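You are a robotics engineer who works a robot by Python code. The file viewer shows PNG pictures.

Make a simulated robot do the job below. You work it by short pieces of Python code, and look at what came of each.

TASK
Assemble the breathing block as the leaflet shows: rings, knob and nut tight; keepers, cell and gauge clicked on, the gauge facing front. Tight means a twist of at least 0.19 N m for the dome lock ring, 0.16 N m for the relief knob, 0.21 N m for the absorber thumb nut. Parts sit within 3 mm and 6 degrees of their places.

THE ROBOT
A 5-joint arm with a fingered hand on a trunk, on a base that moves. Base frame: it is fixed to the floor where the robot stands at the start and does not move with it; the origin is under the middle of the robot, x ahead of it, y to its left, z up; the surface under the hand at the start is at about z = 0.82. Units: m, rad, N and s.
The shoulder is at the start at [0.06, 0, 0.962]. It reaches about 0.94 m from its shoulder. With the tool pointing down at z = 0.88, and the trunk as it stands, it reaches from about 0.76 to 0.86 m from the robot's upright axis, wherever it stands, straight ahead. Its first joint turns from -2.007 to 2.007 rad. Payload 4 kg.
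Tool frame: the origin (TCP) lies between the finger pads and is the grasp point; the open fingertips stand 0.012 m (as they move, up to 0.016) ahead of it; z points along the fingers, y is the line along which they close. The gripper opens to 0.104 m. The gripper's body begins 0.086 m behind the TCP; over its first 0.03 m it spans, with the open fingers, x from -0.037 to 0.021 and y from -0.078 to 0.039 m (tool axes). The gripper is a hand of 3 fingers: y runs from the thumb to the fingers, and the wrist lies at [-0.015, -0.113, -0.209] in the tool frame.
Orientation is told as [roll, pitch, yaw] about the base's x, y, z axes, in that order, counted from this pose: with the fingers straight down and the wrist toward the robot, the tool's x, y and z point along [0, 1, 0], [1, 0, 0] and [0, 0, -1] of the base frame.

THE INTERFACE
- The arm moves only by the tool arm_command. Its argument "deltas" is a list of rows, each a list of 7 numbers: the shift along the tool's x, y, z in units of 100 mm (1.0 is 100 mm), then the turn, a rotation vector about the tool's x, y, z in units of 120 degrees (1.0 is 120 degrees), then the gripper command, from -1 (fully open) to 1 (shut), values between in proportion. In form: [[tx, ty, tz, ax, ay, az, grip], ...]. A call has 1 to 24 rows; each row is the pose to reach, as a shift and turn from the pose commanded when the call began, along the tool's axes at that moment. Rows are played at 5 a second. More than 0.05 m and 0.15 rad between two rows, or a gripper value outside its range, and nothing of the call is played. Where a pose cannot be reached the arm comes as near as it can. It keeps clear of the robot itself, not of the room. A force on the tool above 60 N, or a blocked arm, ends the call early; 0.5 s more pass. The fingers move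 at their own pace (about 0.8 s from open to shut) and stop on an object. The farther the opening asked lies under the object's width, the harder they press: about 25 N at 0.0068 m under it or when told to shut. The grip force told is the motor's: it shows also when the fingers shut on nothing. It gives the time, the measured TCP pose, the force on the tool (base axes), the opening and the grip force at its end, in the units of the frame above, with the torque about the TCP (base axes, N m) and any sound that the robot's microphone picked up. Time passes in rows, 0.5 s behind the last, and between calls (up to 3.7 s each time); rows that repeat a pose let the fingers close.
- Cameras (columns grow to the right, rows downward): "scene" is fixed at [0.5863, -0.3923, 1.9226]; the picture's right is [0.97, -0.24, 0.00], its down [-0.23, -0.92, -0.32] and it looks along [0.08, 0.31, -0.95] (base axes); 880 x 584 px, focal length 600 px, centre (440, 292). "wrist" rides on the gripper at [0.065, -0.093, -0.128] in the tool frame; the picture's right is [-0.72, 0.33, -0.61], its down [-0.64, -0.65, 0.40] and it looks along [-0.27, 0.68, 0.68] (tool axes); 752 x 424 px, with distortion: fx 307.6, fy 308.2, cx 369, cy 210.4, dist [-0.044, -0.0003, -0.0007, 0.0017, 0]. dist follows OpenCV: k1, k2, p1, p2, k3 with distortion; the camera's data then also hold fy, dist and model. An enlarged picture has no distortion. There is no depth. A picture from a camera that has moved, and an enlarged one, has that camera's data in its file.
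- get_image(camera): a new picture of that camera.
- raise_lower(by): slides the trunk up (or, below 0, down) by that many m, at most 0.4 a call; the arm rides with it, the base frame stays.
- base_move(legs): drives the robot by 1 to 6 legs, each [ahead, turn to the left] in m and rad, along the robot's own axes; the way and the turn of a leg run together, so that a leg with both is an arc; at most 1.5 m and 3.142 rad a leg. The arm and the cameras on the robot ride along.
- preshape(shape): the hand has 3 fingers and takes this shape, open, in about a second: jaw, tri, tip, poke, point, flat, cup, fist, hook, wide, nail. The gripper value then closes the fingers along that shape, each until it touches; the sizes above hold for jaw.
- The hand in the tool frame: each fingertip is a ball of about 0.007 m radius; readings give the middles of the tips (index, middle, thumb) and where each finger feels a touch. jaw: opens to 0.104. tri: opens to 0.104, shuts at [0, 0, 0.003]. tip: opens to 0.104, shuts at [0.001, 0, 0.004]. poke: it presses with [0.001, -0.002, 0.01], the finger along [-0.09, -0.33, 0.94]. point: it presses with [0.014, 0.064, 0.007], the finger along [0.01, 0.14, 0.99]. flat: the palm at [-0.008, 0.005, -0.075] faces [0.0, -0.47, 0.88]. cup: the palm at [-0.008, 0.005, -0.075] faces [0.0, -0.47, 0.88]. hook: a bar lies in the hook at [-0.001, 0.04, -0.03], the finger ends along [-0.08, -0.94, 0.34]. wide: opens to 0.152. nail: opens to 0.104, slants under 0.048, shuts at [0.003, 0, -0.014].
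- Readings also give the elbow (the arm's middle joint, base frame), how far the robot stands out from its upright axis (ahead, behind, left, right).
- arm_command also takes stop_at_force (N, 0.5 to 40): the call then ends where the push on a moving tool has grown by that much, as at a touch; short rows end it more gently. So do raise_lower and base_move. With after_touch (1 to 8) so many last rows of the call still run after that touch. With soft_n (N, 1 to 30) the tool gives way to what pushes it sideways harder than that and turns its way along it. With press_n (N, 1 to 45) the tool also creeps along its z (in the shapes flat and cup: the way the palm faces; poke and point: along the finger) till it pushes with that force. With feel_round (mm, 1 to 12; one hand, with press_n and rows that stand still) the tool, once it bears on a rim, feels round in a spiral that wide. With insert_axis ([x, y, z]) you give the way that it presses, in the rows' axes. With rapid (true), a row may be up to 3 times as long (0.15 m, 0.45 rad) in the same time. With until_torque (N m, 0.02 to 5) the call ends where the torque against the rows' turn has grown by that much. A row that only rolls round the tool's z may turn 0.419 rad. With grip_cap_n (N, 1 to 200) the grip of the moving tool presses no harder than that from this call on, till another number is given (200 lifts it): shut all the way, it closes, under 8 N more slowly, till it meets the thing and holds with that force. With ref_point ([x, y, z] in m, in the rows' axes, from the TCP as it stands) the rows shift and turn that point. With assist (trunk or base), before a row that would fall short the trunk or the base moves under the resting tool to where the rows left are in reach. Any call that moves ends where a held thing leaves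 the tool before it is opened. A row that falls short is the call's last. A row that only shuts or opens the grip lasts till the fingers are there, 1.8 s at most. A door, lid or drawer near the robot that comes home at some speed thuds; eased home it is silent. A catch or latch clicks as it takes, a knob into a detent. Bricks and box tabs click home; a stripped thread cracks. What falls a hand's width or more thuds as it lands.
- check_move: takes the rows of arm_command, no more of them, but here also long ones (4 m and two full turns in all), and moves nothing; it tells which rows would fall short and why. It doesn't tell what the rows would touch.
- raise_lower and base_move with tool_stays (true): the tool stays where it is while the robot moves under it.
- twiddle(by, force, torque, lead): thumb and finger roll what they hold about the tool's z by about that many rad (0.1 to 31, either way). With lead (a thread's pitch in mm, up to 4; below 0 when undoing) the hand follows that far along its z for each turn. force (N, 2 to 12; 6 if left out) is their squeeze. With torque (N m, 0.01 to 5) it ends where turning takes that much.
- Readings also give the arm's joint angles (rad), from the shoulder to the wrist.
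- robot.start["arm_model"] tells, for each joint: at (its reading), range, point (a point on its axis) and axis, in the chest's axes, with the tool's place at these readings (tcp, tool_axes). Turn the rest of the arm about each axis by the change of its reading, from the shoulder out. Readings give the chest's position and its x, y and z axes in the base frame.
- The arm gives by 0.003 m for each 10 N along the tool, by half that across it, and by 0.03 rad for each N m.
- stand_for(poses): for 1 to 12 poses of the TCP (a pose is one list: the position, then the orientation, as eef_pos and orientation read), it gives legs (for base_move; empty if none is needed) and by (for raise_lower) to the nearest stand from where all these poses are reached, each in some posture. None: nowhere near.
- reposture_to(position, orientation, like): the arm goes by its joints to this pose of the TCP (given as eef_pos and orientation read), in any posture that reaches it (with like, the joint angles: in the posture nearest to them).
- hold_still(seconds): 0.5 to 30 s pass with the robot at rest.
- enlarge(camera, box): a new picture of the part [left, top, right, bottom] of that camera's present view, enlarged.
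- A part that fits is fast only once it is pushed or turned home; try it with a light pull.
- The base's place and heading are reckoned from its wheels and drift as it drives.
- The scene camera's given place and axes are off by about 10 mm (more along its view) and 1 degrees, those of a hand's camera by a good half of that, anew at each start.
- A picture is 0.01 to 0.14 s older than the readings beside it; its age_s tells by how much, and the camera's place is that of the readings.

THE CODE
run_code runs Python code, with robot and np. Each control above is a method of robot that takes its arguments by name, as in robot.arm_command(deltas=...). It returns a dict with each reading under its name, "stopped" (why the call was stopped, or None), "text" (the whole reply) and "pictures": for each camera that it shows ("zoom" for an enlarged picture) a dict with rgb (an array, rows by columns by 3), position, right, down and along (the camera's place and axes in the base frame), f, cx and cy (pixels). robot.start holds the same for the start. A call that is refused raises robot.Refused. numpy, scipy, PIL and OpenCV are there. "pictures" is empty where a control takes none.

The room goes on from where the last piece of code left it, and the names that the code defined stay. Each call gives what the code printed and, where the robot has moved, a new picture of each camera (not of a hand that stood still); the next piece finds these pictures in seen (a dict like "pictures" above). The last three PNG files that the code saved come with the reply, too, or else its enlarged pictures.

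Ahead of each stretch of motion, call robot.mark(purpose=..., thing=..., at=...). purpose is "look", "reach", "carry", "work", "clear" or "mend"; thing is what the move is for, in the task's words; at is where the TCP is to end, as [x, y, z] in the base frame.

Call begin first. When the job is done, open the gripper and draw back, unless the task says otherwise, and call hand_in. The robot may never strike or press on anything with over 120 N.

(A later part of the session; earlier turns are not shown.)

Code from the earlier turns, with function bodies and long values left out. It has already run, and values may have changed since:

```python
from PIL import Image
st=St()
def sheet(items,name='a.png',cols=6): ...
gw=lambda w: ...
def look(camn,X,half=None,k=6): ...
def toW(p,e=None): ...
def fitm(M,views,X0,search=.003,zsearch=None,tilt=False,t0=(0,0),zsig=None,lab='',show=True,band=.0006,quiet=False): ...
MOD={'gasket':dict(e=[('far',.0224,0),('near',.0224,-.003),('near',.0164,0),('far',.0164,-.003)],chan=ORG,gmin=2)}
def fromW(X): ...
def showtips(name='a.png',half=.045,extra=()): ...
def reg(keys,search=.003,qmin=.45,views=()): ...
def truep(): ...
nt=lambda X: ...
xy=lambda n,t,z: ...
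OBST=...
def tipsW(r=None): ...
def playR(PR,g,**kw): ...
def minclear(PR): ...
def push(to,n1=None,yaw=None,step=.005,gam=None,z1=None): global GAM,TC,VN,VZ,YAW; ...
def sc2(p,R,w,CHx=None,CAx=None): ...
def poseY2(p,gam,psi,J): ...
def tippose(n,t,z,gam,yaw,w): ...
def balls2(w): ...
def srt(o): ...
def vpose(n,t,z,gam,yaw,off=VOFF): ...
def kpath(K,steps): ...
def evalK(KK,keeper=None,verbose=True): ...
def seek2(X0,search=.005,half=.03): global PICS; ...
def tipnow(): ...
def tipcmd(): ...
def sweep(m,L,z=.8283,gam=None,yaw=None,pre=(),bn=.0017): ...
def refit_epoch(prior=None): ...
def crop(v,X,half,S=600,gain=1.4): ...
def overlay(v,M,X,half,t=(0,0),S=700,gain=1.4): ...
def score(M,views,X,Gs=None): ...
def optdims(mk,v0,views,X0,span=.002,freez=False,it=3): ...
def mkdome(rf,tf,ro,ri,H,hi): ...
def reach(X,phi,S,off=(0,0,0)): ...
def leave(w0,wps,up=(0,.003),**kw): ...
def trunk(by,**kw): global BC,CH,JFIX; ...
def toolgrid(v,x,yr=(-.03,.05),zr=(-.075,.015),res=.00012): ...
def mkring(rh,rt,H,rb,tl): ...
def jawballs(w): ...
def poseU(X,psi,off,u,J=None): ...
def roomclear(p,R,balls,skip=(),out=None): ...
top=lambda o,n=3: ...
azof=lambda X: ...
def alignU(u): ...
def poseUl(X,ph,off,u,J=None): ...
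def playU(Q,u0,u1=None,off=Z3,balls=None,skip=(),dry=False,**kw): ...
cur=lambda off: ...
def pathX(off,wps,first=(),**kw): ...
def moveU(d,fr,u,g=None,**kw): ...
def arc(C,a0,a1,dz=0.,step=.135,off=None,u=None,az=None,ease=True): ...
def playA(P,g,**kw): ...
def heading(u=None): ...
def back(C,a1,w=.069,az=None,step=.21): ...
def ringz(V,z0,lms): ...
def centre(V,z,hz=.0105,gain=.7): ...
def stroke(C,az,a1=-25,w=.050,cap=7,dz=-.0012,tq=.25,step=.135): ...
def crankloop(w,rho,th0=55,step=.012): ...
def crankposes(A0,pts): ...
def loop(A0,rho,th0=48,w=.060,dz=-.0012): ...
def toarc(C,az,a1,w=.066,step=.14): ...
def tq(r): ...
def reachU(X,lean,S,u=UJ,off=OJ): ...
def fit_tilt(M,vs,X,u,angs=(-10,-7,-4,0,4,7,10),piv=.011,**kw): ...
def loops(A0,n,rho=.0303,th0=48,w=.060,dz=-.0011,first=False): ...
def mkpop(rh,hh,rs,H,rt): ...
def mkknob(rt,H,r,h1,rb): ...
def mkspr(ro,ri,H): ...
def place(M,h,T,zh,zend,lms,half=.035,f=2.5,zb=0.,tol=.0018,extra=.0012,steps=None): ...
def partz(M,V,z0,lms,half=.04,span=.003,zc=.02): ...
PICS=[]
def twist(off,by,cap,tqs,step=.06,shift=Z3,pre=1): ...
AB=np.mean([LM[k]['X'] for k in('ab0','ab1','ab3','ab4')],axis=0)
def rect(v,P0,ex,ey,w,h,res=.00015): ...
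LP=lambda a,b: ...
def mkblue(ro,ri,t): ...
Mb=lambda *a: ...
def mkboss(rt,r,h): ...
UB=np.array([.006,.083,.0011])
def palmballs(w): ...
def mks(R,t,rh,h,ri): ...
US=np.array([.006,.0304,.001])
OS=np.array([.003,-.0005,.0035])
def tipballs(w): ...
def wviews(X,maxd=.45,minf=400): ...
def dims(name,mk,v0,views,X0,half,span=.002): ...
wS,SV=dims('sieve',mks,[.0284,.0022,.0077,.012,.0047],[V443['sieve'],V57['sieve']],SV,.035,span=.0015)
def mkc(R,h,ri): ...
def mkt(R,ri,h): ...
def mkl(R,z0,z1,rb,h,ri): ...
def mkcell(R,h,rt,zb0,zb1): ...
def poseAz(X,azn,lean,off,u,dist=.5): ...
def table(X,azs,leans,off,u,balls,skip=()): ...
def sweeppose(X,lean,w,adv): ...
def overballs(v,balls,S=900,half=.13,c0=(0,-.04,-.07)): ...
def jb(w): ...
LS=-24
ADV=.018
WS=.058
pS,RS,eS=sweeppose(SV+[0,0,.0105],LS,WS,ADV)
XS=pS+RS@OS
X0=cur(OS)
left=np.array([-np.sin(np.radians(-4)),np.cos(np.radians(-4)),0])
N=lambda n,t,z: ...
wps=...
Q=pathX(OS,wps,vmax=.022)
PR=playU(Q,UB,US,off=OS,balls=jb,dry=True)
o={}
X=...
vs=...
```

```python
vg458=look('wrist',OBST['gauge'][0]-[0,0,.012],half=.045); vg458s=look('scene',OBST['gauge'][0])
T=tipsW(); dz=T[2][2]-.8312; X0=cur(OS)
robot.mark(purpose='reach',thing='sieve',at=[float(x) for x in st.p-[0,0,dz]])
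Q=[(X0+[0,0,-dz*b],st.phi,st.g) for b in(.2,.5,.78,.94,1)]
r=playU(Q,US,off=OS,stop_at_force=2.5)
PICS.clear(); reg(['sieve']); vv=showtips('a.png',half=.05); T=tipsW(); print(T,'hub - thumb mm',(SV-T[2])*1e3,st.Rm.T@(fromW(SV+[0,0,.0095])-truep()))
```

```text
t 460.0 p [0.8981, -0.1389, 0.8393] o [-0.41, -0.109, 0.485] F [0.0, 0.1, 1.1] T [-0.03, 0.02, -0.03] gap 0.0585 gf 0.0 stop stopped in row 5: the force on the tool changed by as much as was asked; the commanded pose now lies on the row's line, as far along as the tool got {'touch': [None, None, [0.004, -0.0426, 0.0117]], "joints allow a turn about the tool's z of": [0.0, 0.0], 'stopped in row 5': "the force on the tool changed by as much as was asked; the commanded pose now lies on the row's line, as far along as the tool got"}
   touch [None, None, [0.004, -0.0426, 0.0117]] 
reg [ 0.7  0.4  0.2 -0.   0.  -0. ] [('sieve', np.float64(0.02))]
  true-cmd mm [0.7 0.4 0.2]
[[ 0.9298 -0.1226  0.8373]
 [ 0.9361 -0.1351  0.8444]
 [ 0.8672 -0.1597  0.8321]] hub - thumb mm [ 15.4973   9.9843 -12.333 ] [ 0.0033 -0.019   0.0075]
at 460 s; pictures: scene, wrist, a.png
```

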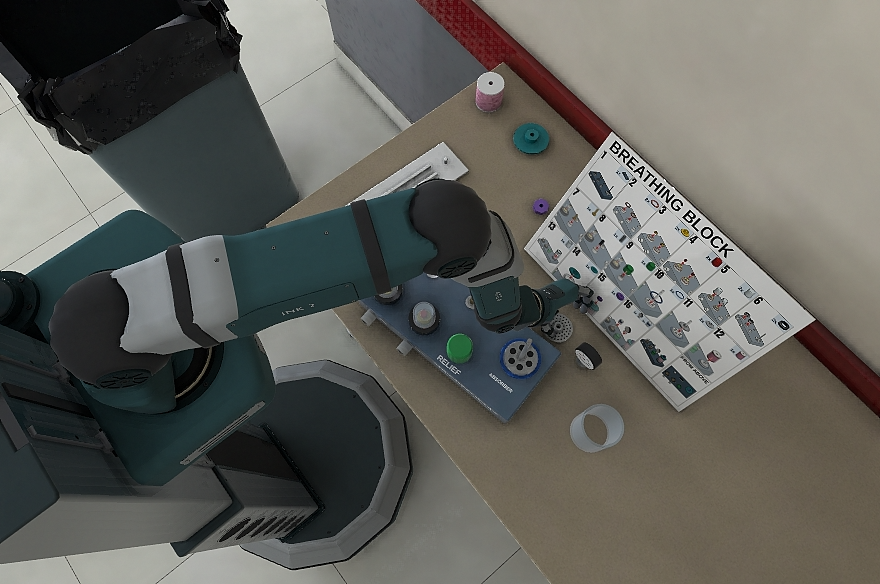

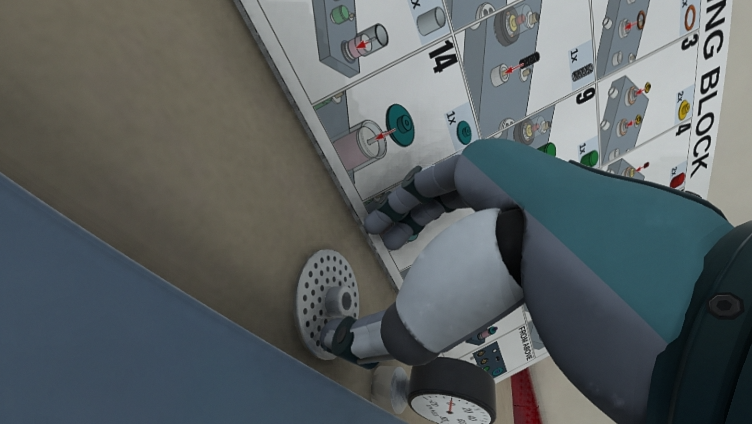

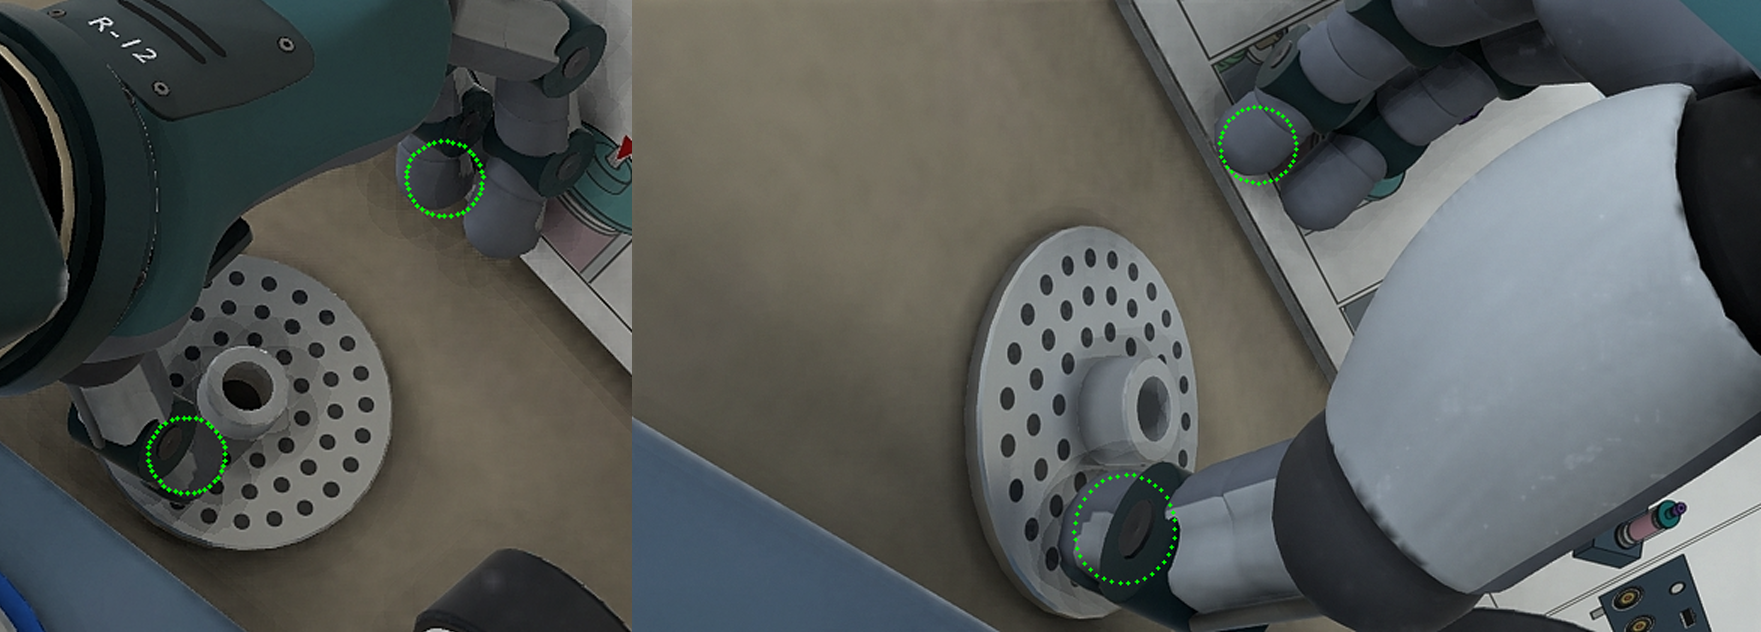

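```python
US2=np.array([.006,.0304,-.0015]); OS2=np.array([.003,-.0005,.0045])
def thumb(w): return np.array([0,-(w/2+.008),.003])
zt=(st.p+st.R@thumb(.058))[2]; C0=cur(OS2); PR=[]; G=[]
ws=[.052,.043,.034,.026,.022]
for i,w in enumerate(ws):
    u=US+(US2-US)*min(1,(i+1)/4); p,R,_=poseUl(C0,st.phi,OS2,u); p=p+[0,0,zt+.0003-(p+R@thumb(w))[2]]; PR.append((p,R)); G.append(gw(w))
    print(np.round(p,4),top(roomclear(p,R,jb(w),('sieve','table')),3))
robot.mark(purpose='reach',thing='sieve',at=[float(x) for x in PR[-1][0]])
r=playR(PR,G,grip_cap_n=6); print(r.get('touch'),r['fingertips'])
PICS.clear(); X=toW(cur(OS2))[0]; X[2]=.82
vs=[look('scene',X),look('wrist',X+[0,0,.005],half=.04)]; m=fitm(MOD['sieve'],vs,X,search=.006,zsearch=.001,lab='sieve')
vv=showtips('a.png',half=.04); T=tipsW(); print(T,'tips mid - hub mm',((T[0]+T[2])/2-m['X'])*1e3); sheet(PICS,'b.png')
```

```text
[ 0.8982 -0.1388  0.8386] [(0.007, 'block', 't3'), (0.011, 'leaflet', 'itip'), (0.012, 'rod', 'blk')]
[ 0.8983 -0.1388  0.8377] [(0.01, 'block', 't3'), (0.013, 'rod', 'blk'), (0.014, 'leaflet', 'itip')]
[ 0.8984 -0.1387  0.8369] [(0.012, 'block', 't3'), (0.014, 'rod', 'blk'), (0.018, 'leaflet', 'itip')]
[ 0.8985 -0.1386  0.8363] [(0.015, 'block', 't3'), (0.015, 'rod', 'blk'), (0.02, 'gport', 'cam')]
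[ 0.8985 -0.1386  0.8362] [(0.015, 'rod', 'blk'), (0.016, 'block', 't3'), (0.02, 'gport', 'cam')]
t 462.7 p [0.8983, -0.1378, 0.8364] o [-0.413, -0.037, 0.522] F [0.2, -0.4, 1.8] T [0.04, -0.03, -0.02] gap 0.0192 gf 5.2 stop stopped in row 5: the held thing left the tool; the commanded pose is now the measured one {'touch': [[0.0099, 0.0144, 0.0112], None, [0.0037, -0.0074, 0.0045]], "joints allow a turn about the tool's z of": [0.0, 0.0], 'stopped in row 5': 'the held thing left the tool; the commanded pose is now the measured one'}
[[0.0099, 0.0144, 0.0112], None, [0.0037, -0.0074, 0.0045]] [[0.0053, 0.015, 0.0032], [-0.0103, 0.0173, 0.0034], [-0.0003, -0.0128, 0.0016]]
sieve [ 0.8972 -0.1384  0.8198] tilt deg [-0.  0.] q [0.54 0.51]
[[ 0.9096 -0.1302  0.8319]
 [ 0.9185 -0.1417  0.8381]
 [ 0.8875 -0.1479  0.8346]] tips mid - hub mm [ 1.3839 -0.682  13.4584]
at 463 s; pictures: scene, wrist, a.png, b.png
```

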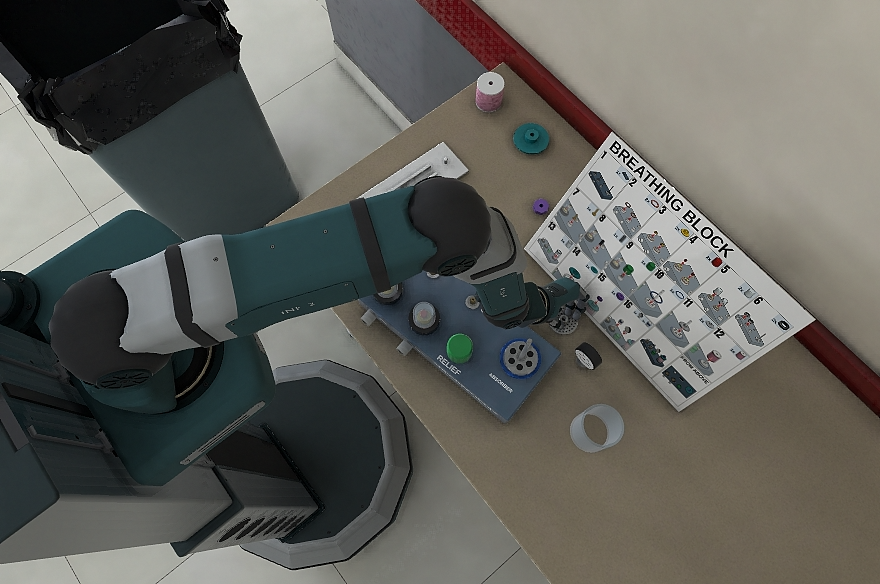

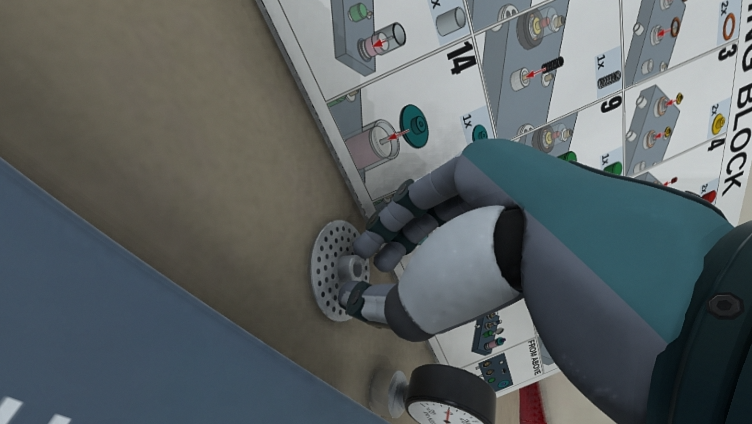

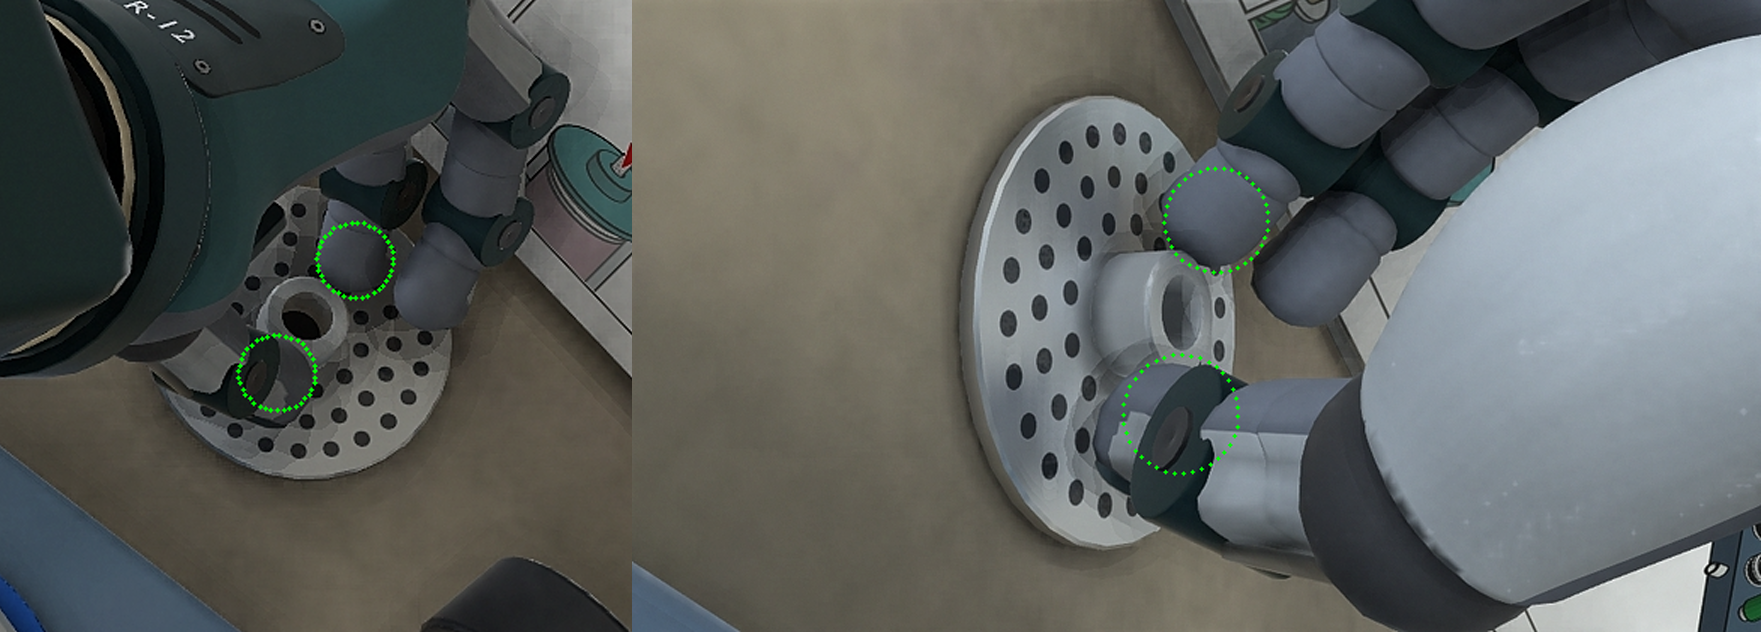

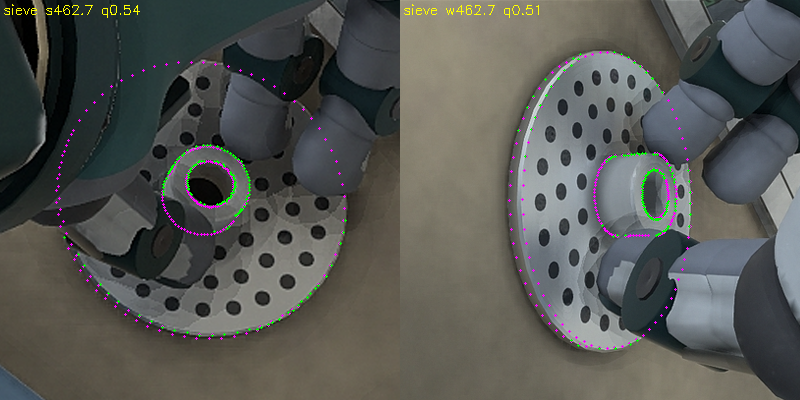

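```python
US3=np.array([.006,.0304,.0002]); itip=np.array([.006,.015,.0035])
st.phi=np.radians(LS); zi=(st.p+st.R@itip)[2]; e=st.R@US3; e[2]=0; e/=np.linalg.norm(e); lf=np.array([-e[1],e[0],0])
C0=cur(OS2)+lf*.0022-e*.0005; p,R,_=poseUl(C0,st.phi,OS2,US3); p=p+[0,0,zi-(p+R@itip)[2]]
PR=[(st.p+[0,0,.0012],st.R),(p+[0,0,.0016],R),(p+[0,0,.0012],R),(p+[0,0,.0003],R)]
robot.mark(purpose='reach',thing='sieve',at=[float(x) for x in p])
r=playR(PR,[gw(.026),gw(.026),gw(.022),gw(.022)],grip_cap_n=6); print(r.get('touch'),r['fingertips'])
PICS.clear(); X=m['X']
vs=[look('scene',X),look('wrist',X+[0,0,.005],half=.04)]; m=fitm(MOD['sieve'],vs,X,search=.003,zsearch=.001,lab='sieve')
vv=showtips('a.png',half=.04); T=tipsW(); print(T,'tips mid - hub mm',((T[0]+T[2])/2-m['X'])*1e3)
```

```text
t 463.8 p [0.8951, -0.1374, 0.8371] o [-0.41, -0.082, 0.501] F [-1.0, 0.8, 3.1] T [-0.03, 0.04, -0.01] gap 0.0213 gf 0.2 stop None {'touch': [None, None, [0.0028, -0.0226, 0.0116]], "joints allow a turn about the tool's z of": [0.0, 0.0]}
[None, None, [0.0028, -0.0226, 0.0116]] [[0.0062, 0.0178, 0.0039], [-0.0119, 0.0187, 0.0044], [-0.0004, -0.0188, 0.0028]]
sieve [ 0.8977 -0.1379  0.8193] tilt deg [-0. -0.] q [0.72 0.36]
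[[ 0.9091 -0.1281  0.8325]
 [ 0.9173 -0.1428  0.8393]
 [ 0.8793 -0.1505  0.8332]] tips mid - hub mm [-3.4642 -1.3565 13.5461]
at 464 s; pictures: scene, wrist, a.png
```

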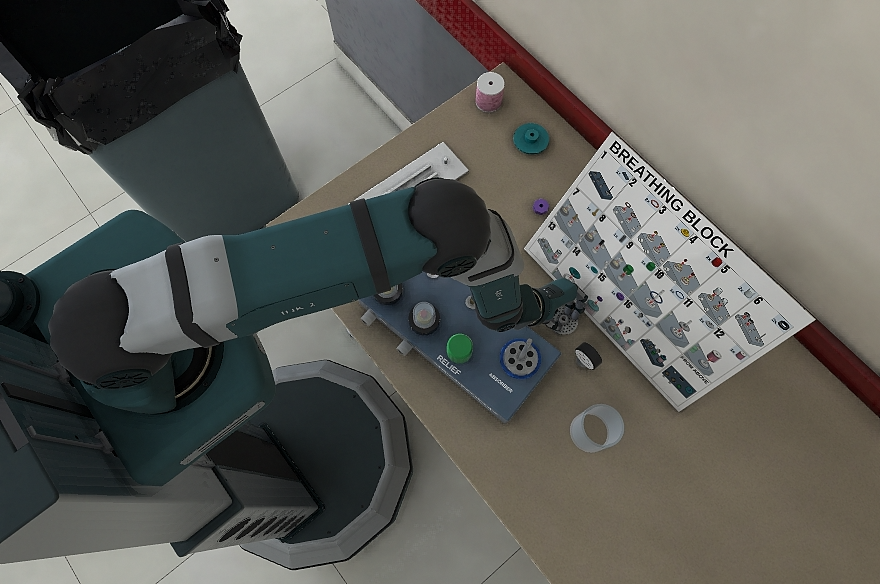

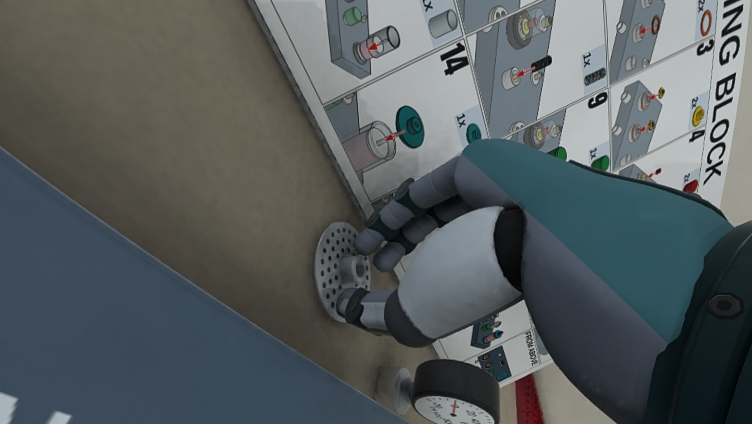

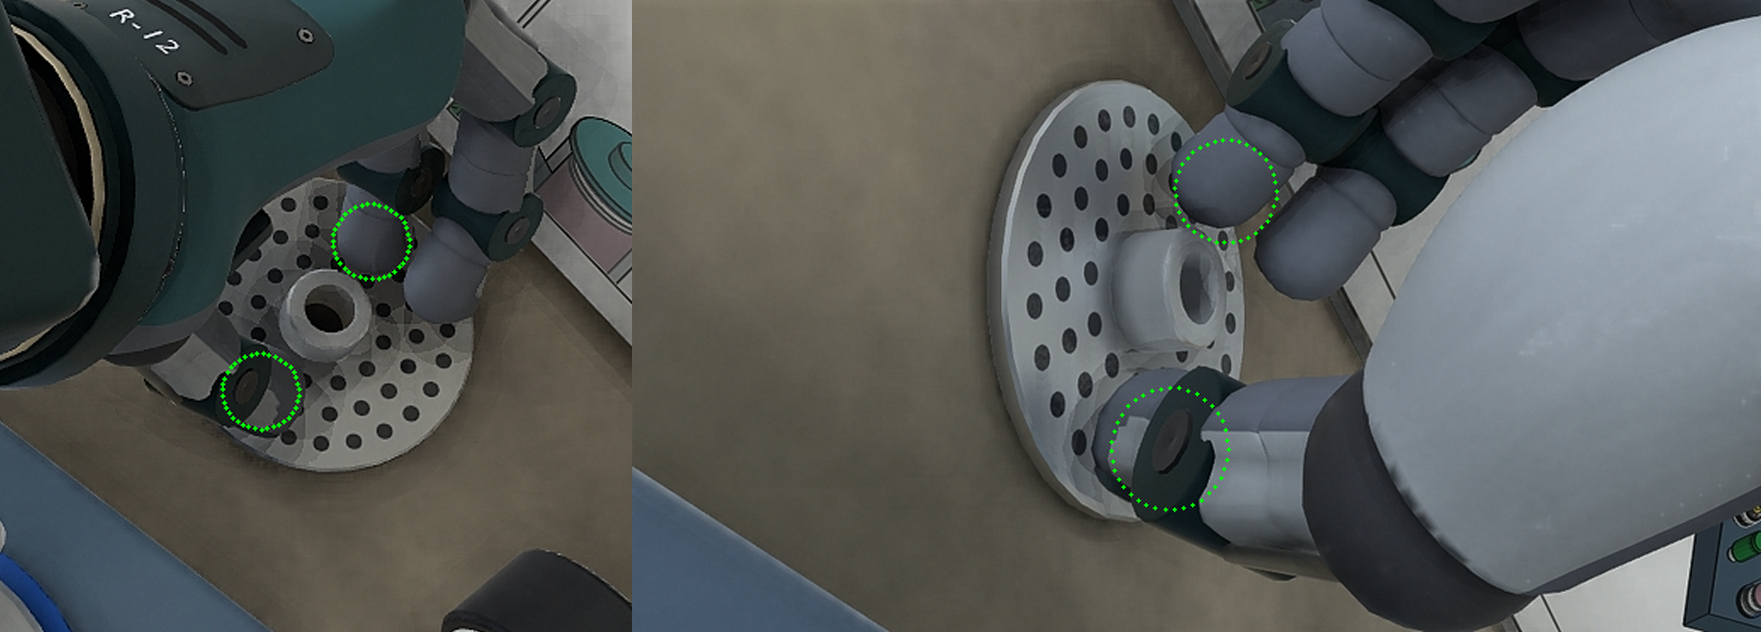

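```python
robot.mark(purpose='carry',thing='sieve',at=[float(x) for x in st.p+[0,0,.02]])
p0=st.p.copy(); R=st.R.copy()
r=playR([(p0+[0,0,.0003],R)]*3,gw(.007),grip_cap_n=6); print(r.get('touch'),r['fingertips'])
vv=showtips('a.png',half=.04)
```

```text
t 465.1 p [0.8953, -0.1371, 0.8373] o [-0.41, -0.082, 0.501] F [-0.5, 0.6, 2.1] T [-0.01, -0.03, -0.01] gap 0.0105 gf 2.8 stop None {'mean force': [0.1, -0.02, 1.18], 'touch': [[0.0059, 0.0088, 0.0061], None, [0.002, -0.0077, 0.0042]], "joints allow a turn about the tool's z of": [0.0, 0.0]}
[[0.0059, 0.0088, 0.0061], None, [0.002, -0.0077, 0.0042]] [[0.0056, 0.0131, 0.0046], [-0.0108, 0.0102, 0.0033], [-0.0006, -0.0147, 0.0026]]
at 465 s; pictures: scene, wrist, a.png
```

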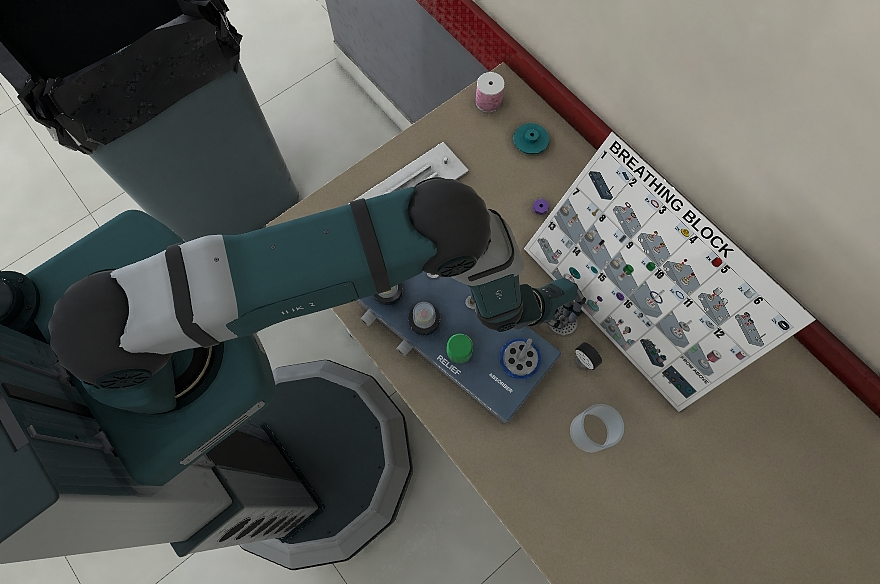

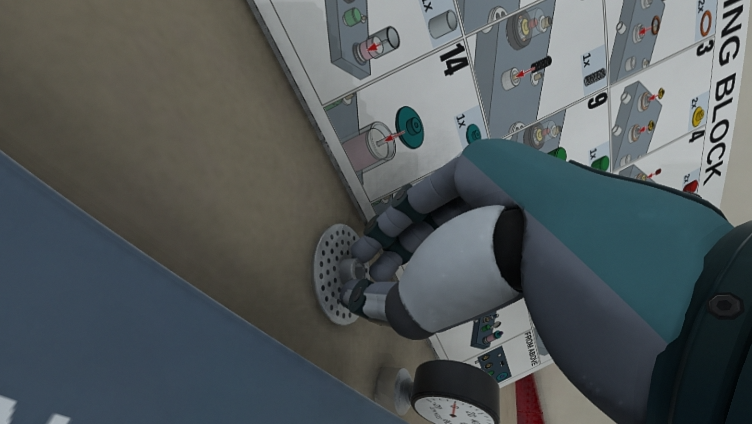

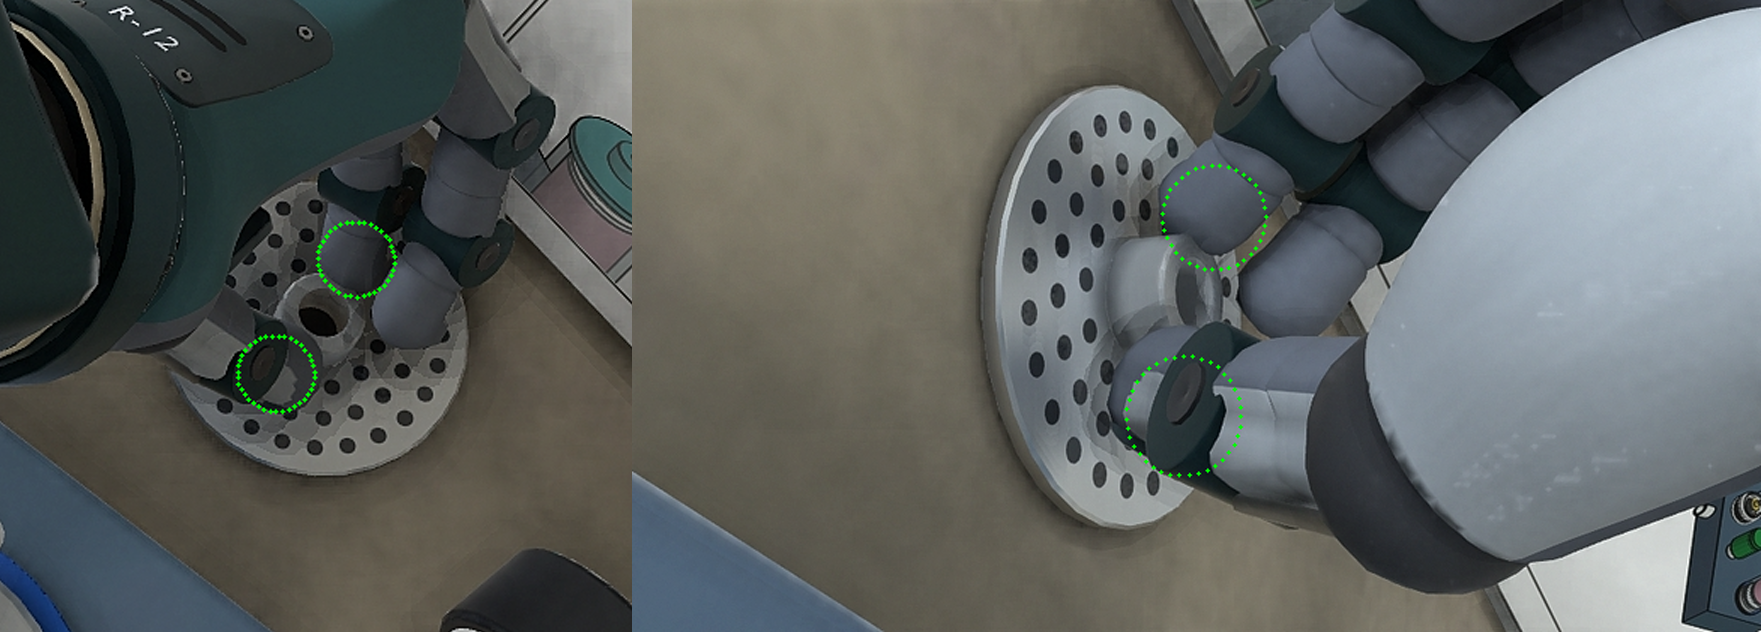

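```python
r=playR([(p0+[0,0,z],R) for z in(.002,.006,.012,.012)],gw(.005),grip_cap_n=6); print(r.get('touch'),r['fingertips'])
PICS.clear(); MOD['sieve']=mks(.0285,.0021,.0078,.0118,.0047)
X=m['X']+[0,0,.0115]; vs=[look('scene',X),look('wrist',X+[0,0,.005],half=.04)]
h=fit_tilt('sieve',vs,X,st.R@US3,piv=.009); print('in tool',st.Rm.T@(fromW(h['X'])-st.pm)); sheet(PICS+[('w',crop(vs[1],X+[0,0,.006],.02,S=400))],'a.png')
```

```text
t 466.5 p [0.8964, -0.1376, 0.8479] o [-0.408, -0.08, 0.5] F [-0.4, -0.2, -0.3] T [0.0, 0.02, -0.02] gap 0.0069 gf 4.0 stop stopped in row 4: the held thing left the tool; the commanded pose is now the measured one {"joints allow a turn about the tool's z of": [0.0, 0.0], 'stopped in row 4': 'the held thing left the tool; the commanded pose is now the measured one'}
None [[0.0065, 0.0095, 0.0026], [-0.0116, 0.0083, 0.0045], [0.0, -0.0094, 0.0021]]
sieve [ 0.8955 -0.1363  0.8306] tilt deg [4.8 4.2] q [0.31 0.22]
tilt about pinch line, across it (deg) [6.4 0.3]
in tool [ 0.0107 -0.0001  0.0143]
at 467 s; pictures: scene, wrist, a.png
```

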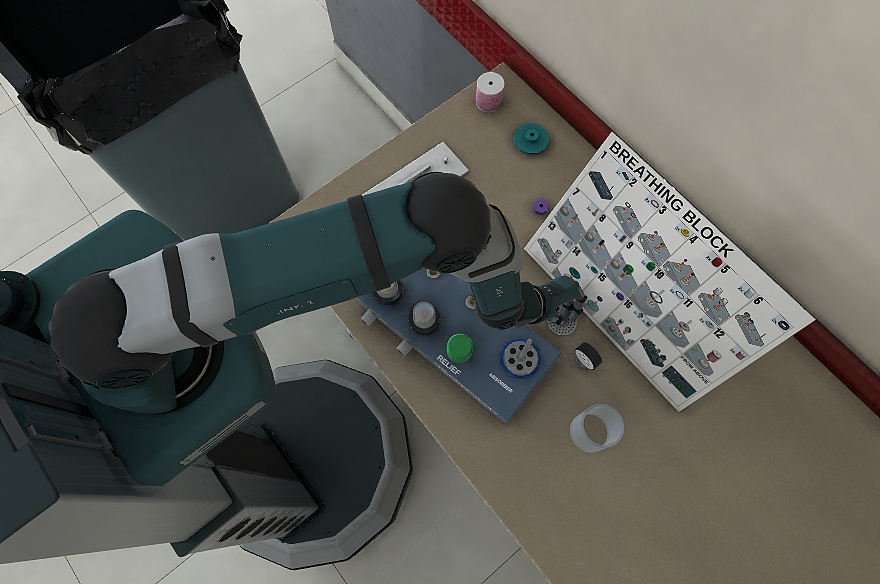

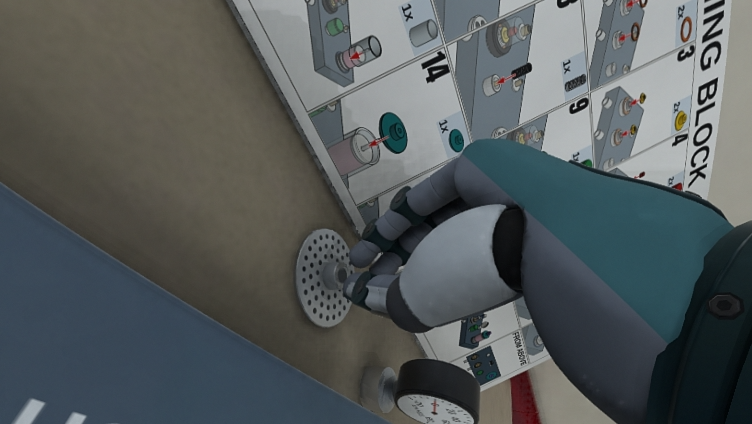

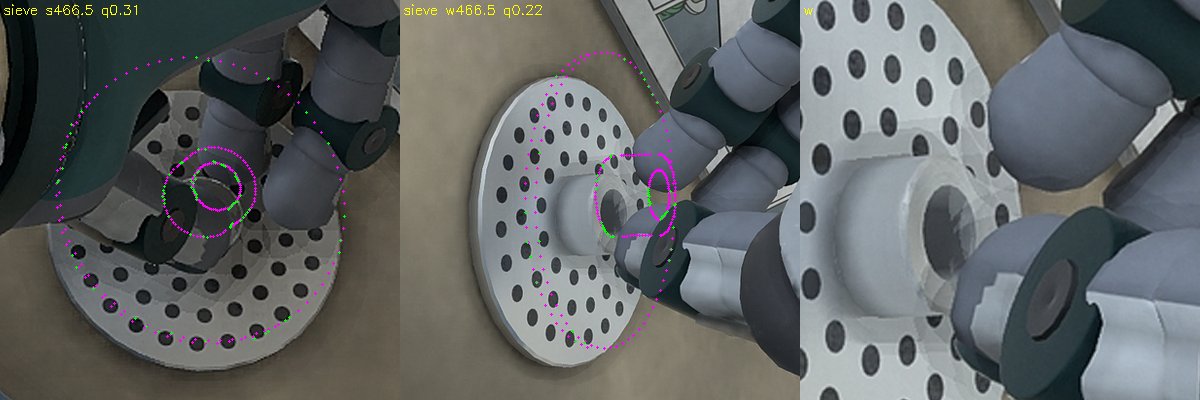

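```python
PICS.clear(); X=np.r_[m['X'][:2],.8198]
m=fitm(MOD['sieve'],vs,X,search=.004,zsearch=.001,lab='sieve'); mw=fitm(MOD['sieve'],vs[1:],m['X'],search=.001,zsig=.02,lab='sieve w')
OH=np.array([.0036,-.0005,.0050])    # hub axis at pinch height, in the tool
st.phi=np.radians(LS); pT,RT,_=poseUl(fromW(m['X']+[0,0,.0108]),st.phi,OH,US3); print(pT,p0,st.p)
pT[2]=p0[2]; print(MOD['disc'])
robot.mark(purpose='mend',thing='sieve',at=[float(x) for x in pT])
r=playR([(st.p*.5+pT*.5+[0,0,.005],RT),(pT+[0,0,.007],RT),(pT+[0,0,.003],RT),(pT+[0,0,.0008],RT),(pT,RT)],gw(.023),grip_cap_n=6,stop_at_force=3); print(r.get('touch'),r['fingertips'])
vs=[look('scene',X),look('wrist',X+[0,0,.005],half=.04)]; m=fitm(MOD['sieve'],vs,m['X'],search=.002,zsearch=.001,lab='sieve')
vv=showtips('a.png',half=.04); T=tipsW(); print(T,'tips mid - hub mm',((T[0]+T[2])/2-m['X'])*1e3, st.Rm.T@(fromW(m['X']+[0,0,.0108])-st.pm)); sheet(PICS,'b.png',cols=5)
```

```text
sieve [ 0.8949 -0.1398  0.8201] tilt deg [ 0. -0.] q [0.38 0.56]
sieve w [ 0.8948 -0.1398  0.8202] tilt deg [-0.  0.] q [0.53]
[ 0.8956 -0.138   0.8369] [ 0.8963 -0.1366  0.836 ] [ 0.8964 -0.1376  0.8479]
{'e': [('all', 0.0026, 0), ('far', 0.0058, -0.0004), ('side', 0.006, -0.008, -0.001), ('near', 0.006, -0.0082), ('far', 0.0128, -0.0084), ('near', 0.0128, -0.0101)], 'gmin': 1.5}
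t 468.3 p [0.895, -0.1363, 0.8374] o [-0.409, -0.081, 0.499] F [0.2, -0.2, 0.2] T [0.0, -0.03, 0.02] gap 0.0219 gf 0.1 stop stopped in row 5: the force on the tool changed by as much as was asked; the commanded pose now lies on the row's line, as far along as the tool got {'touch': [None, None, [0.0037, -0.0217, 0.0116]], "joints allow a turn about the tool's z of": [0.0, 0.0], 'stopped in row 5': "the force on the tool changed by as much as was asked; the commanded pose now lies on the row's line, as far along as the tool got"}
[None, None, [0.0037, -0.0217, 0.0116]] [[0.0061, 0.0184, 0.0042], [-0.0111, 0.0187, 0.0034], [0.0001, -0.0189, 0.0036]]
sieve [ 0.8947 -0.1398  0.8207] tilt deg [-0. -0.] q [0.68 0.29]
[[ 0.9097 -0.1269  0.8326]
 [ 0.9167 -0.1407  0.8402]
 [ 0.8791 -0.1492  0.8325]] tips mid - hub mm [-0.2659  1.7312 11.8838] [ 0.002  -0.0009  0.0055]
at 468 s; pictures: scene, wrist, a.png, b.png
```

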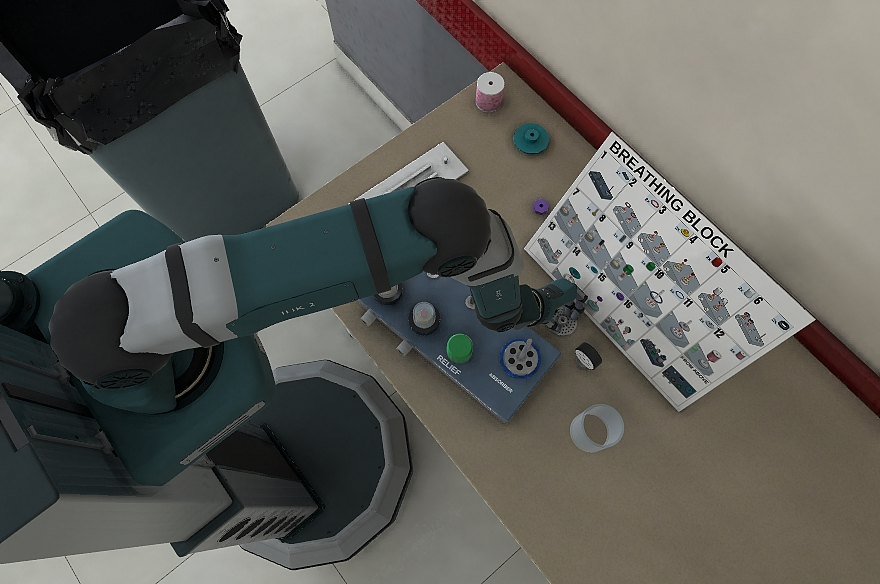

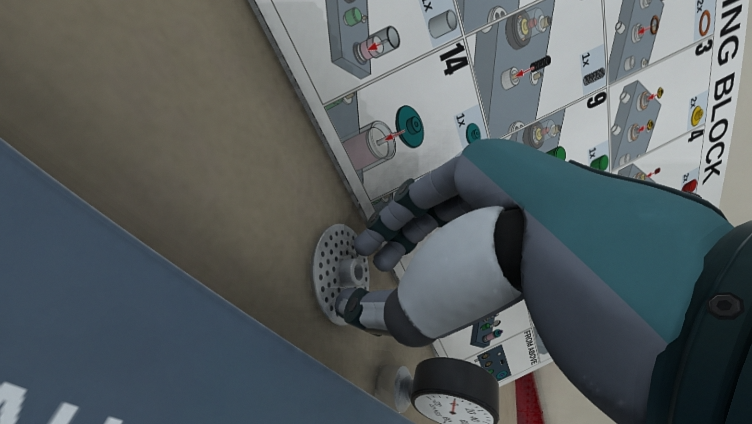

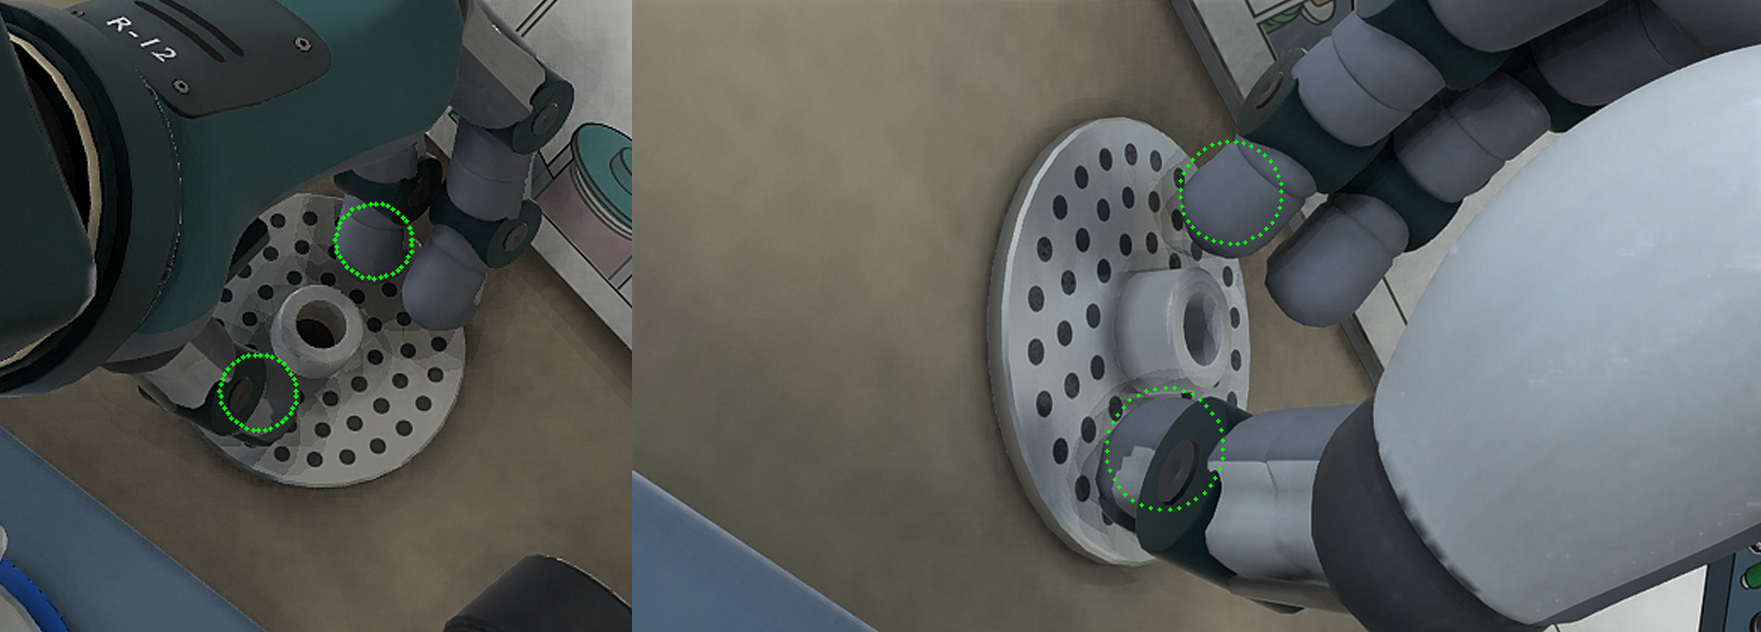

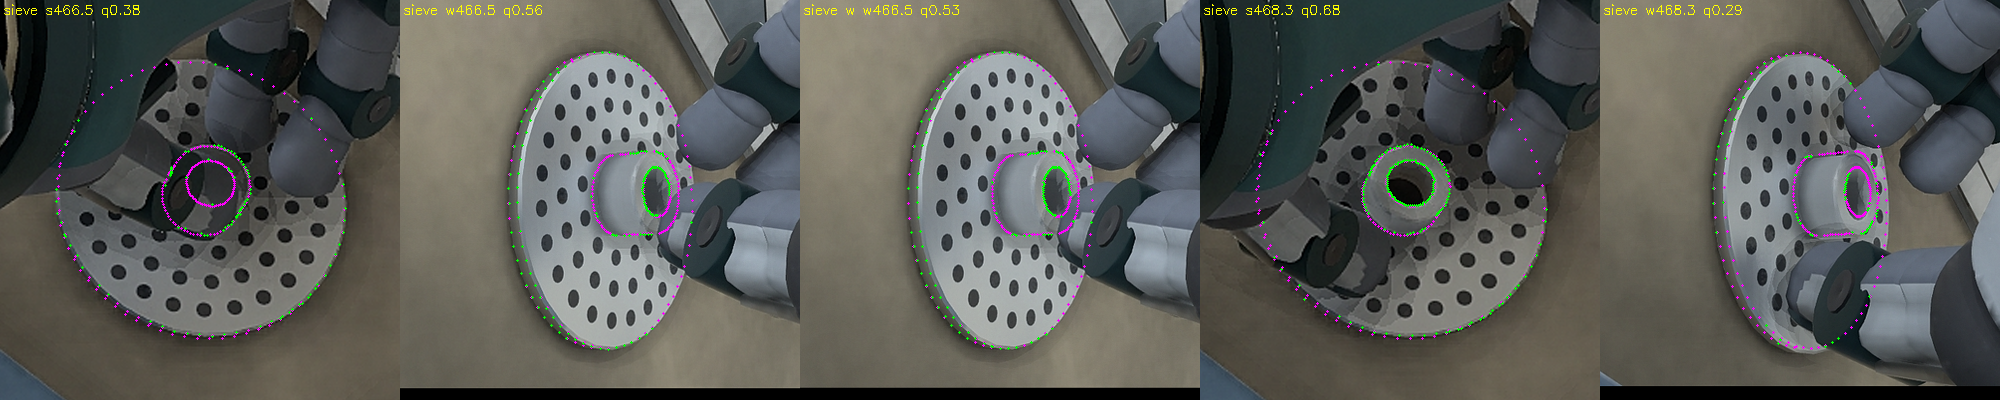

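```python
st.R=RT.copy(); p0=st.p.copy(); GS=gw(.004)
robot.mark(purpose='carry',thing='sieve',at=[float(x) for x in p0+[0,0,.012]])
r=playR([(p0+[0,0,-.0006],RT),(p0+[0,0,-.001],RT),(p0+[0,0,-.001],RT),(p0+[0,0,-.001],RT)],GS,grip_cap_n=6); print(r.get('touch'),r['fingertips'])
vv=showtips('b.png',half=.04)
if r.get('touch') and r['touch'][0] and r['touch'][2]:
    r=playR([(p0+[0,0,z],RT) for z in(.001,.005,.012,.012)],GS,grip_cap_n=6); print(r.get('touch'),r['fingertips'])
    PICS.clear(); X=m['X']+[0,0,.011]; vs=[look('scene',X),look('wrist',X+[0,0,.005],half=.04)]
    h=fit_tilt('sieve',vs,X,st.R@US3,piv=.009); print('in tool',st.Rm.T@(fromW(h['X'])-st.pm)); sheet(PICS+[('w',crop(vs[1],X+[0,0,.006],.02,S=400))],'a.png')
```

```text
t 470.2 p [0.8949, -0.136, 0.8373] o [-0.41, -0.082, 0.499] F [-0.3, -0.2, 3.0] T [0.03, 0.0, 0.02] gap 0.0093 gf 6.1 stop None {'mean force': [-0.24, 0.29, 2.27], 'touch': [[0.006, 0.0092, 0.0068], None, [0.0023, -0.0078, 0.0039]], "joints allow a turn about the tool's z of": [0.0, 0.0]}
[[0.006, 0.0092, 0.0068], None, [0.0023, -0.0078, 0.0039]] [[0.006, 0.0118, 0.0039], [-0.0108, 0.0085, 0.0034], [-0.0009, -0.0142, 0.0029]]
t 471.5 p [0.8949, -0.1372, 0.8472] o [-0.41, -0.082, 0.499] F [0.0, -0.2, 0.2] T [0.01, 0.04, -0.02] gap 0.0084 gf 5.2 stop stopped in row 4: the held thing left the tool; the commanded pose is now the measured one {"joints allow a turn about the tool's z of": [0.0, 0.0], 'stopped in row 4': 'the held thing left the tool; the commanded pose is now the measured one'}
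None [[0.006, 0.0052, 0.002], [-0.0109, 0.008, 0.0029], [0.0009, -0.0079, 0.0006]]
sieve [ 0.893  -0.1409  0.8293] tilt deg [7.8 6. ] q [0.37 0.21]
tilt about pinch line, across it (deg) [ 9.8 -0.2]
in tool [ 0.0072 -0.0034  0.0161]
at 472 s; pictures: scene, wrist, b.png, a.png
```

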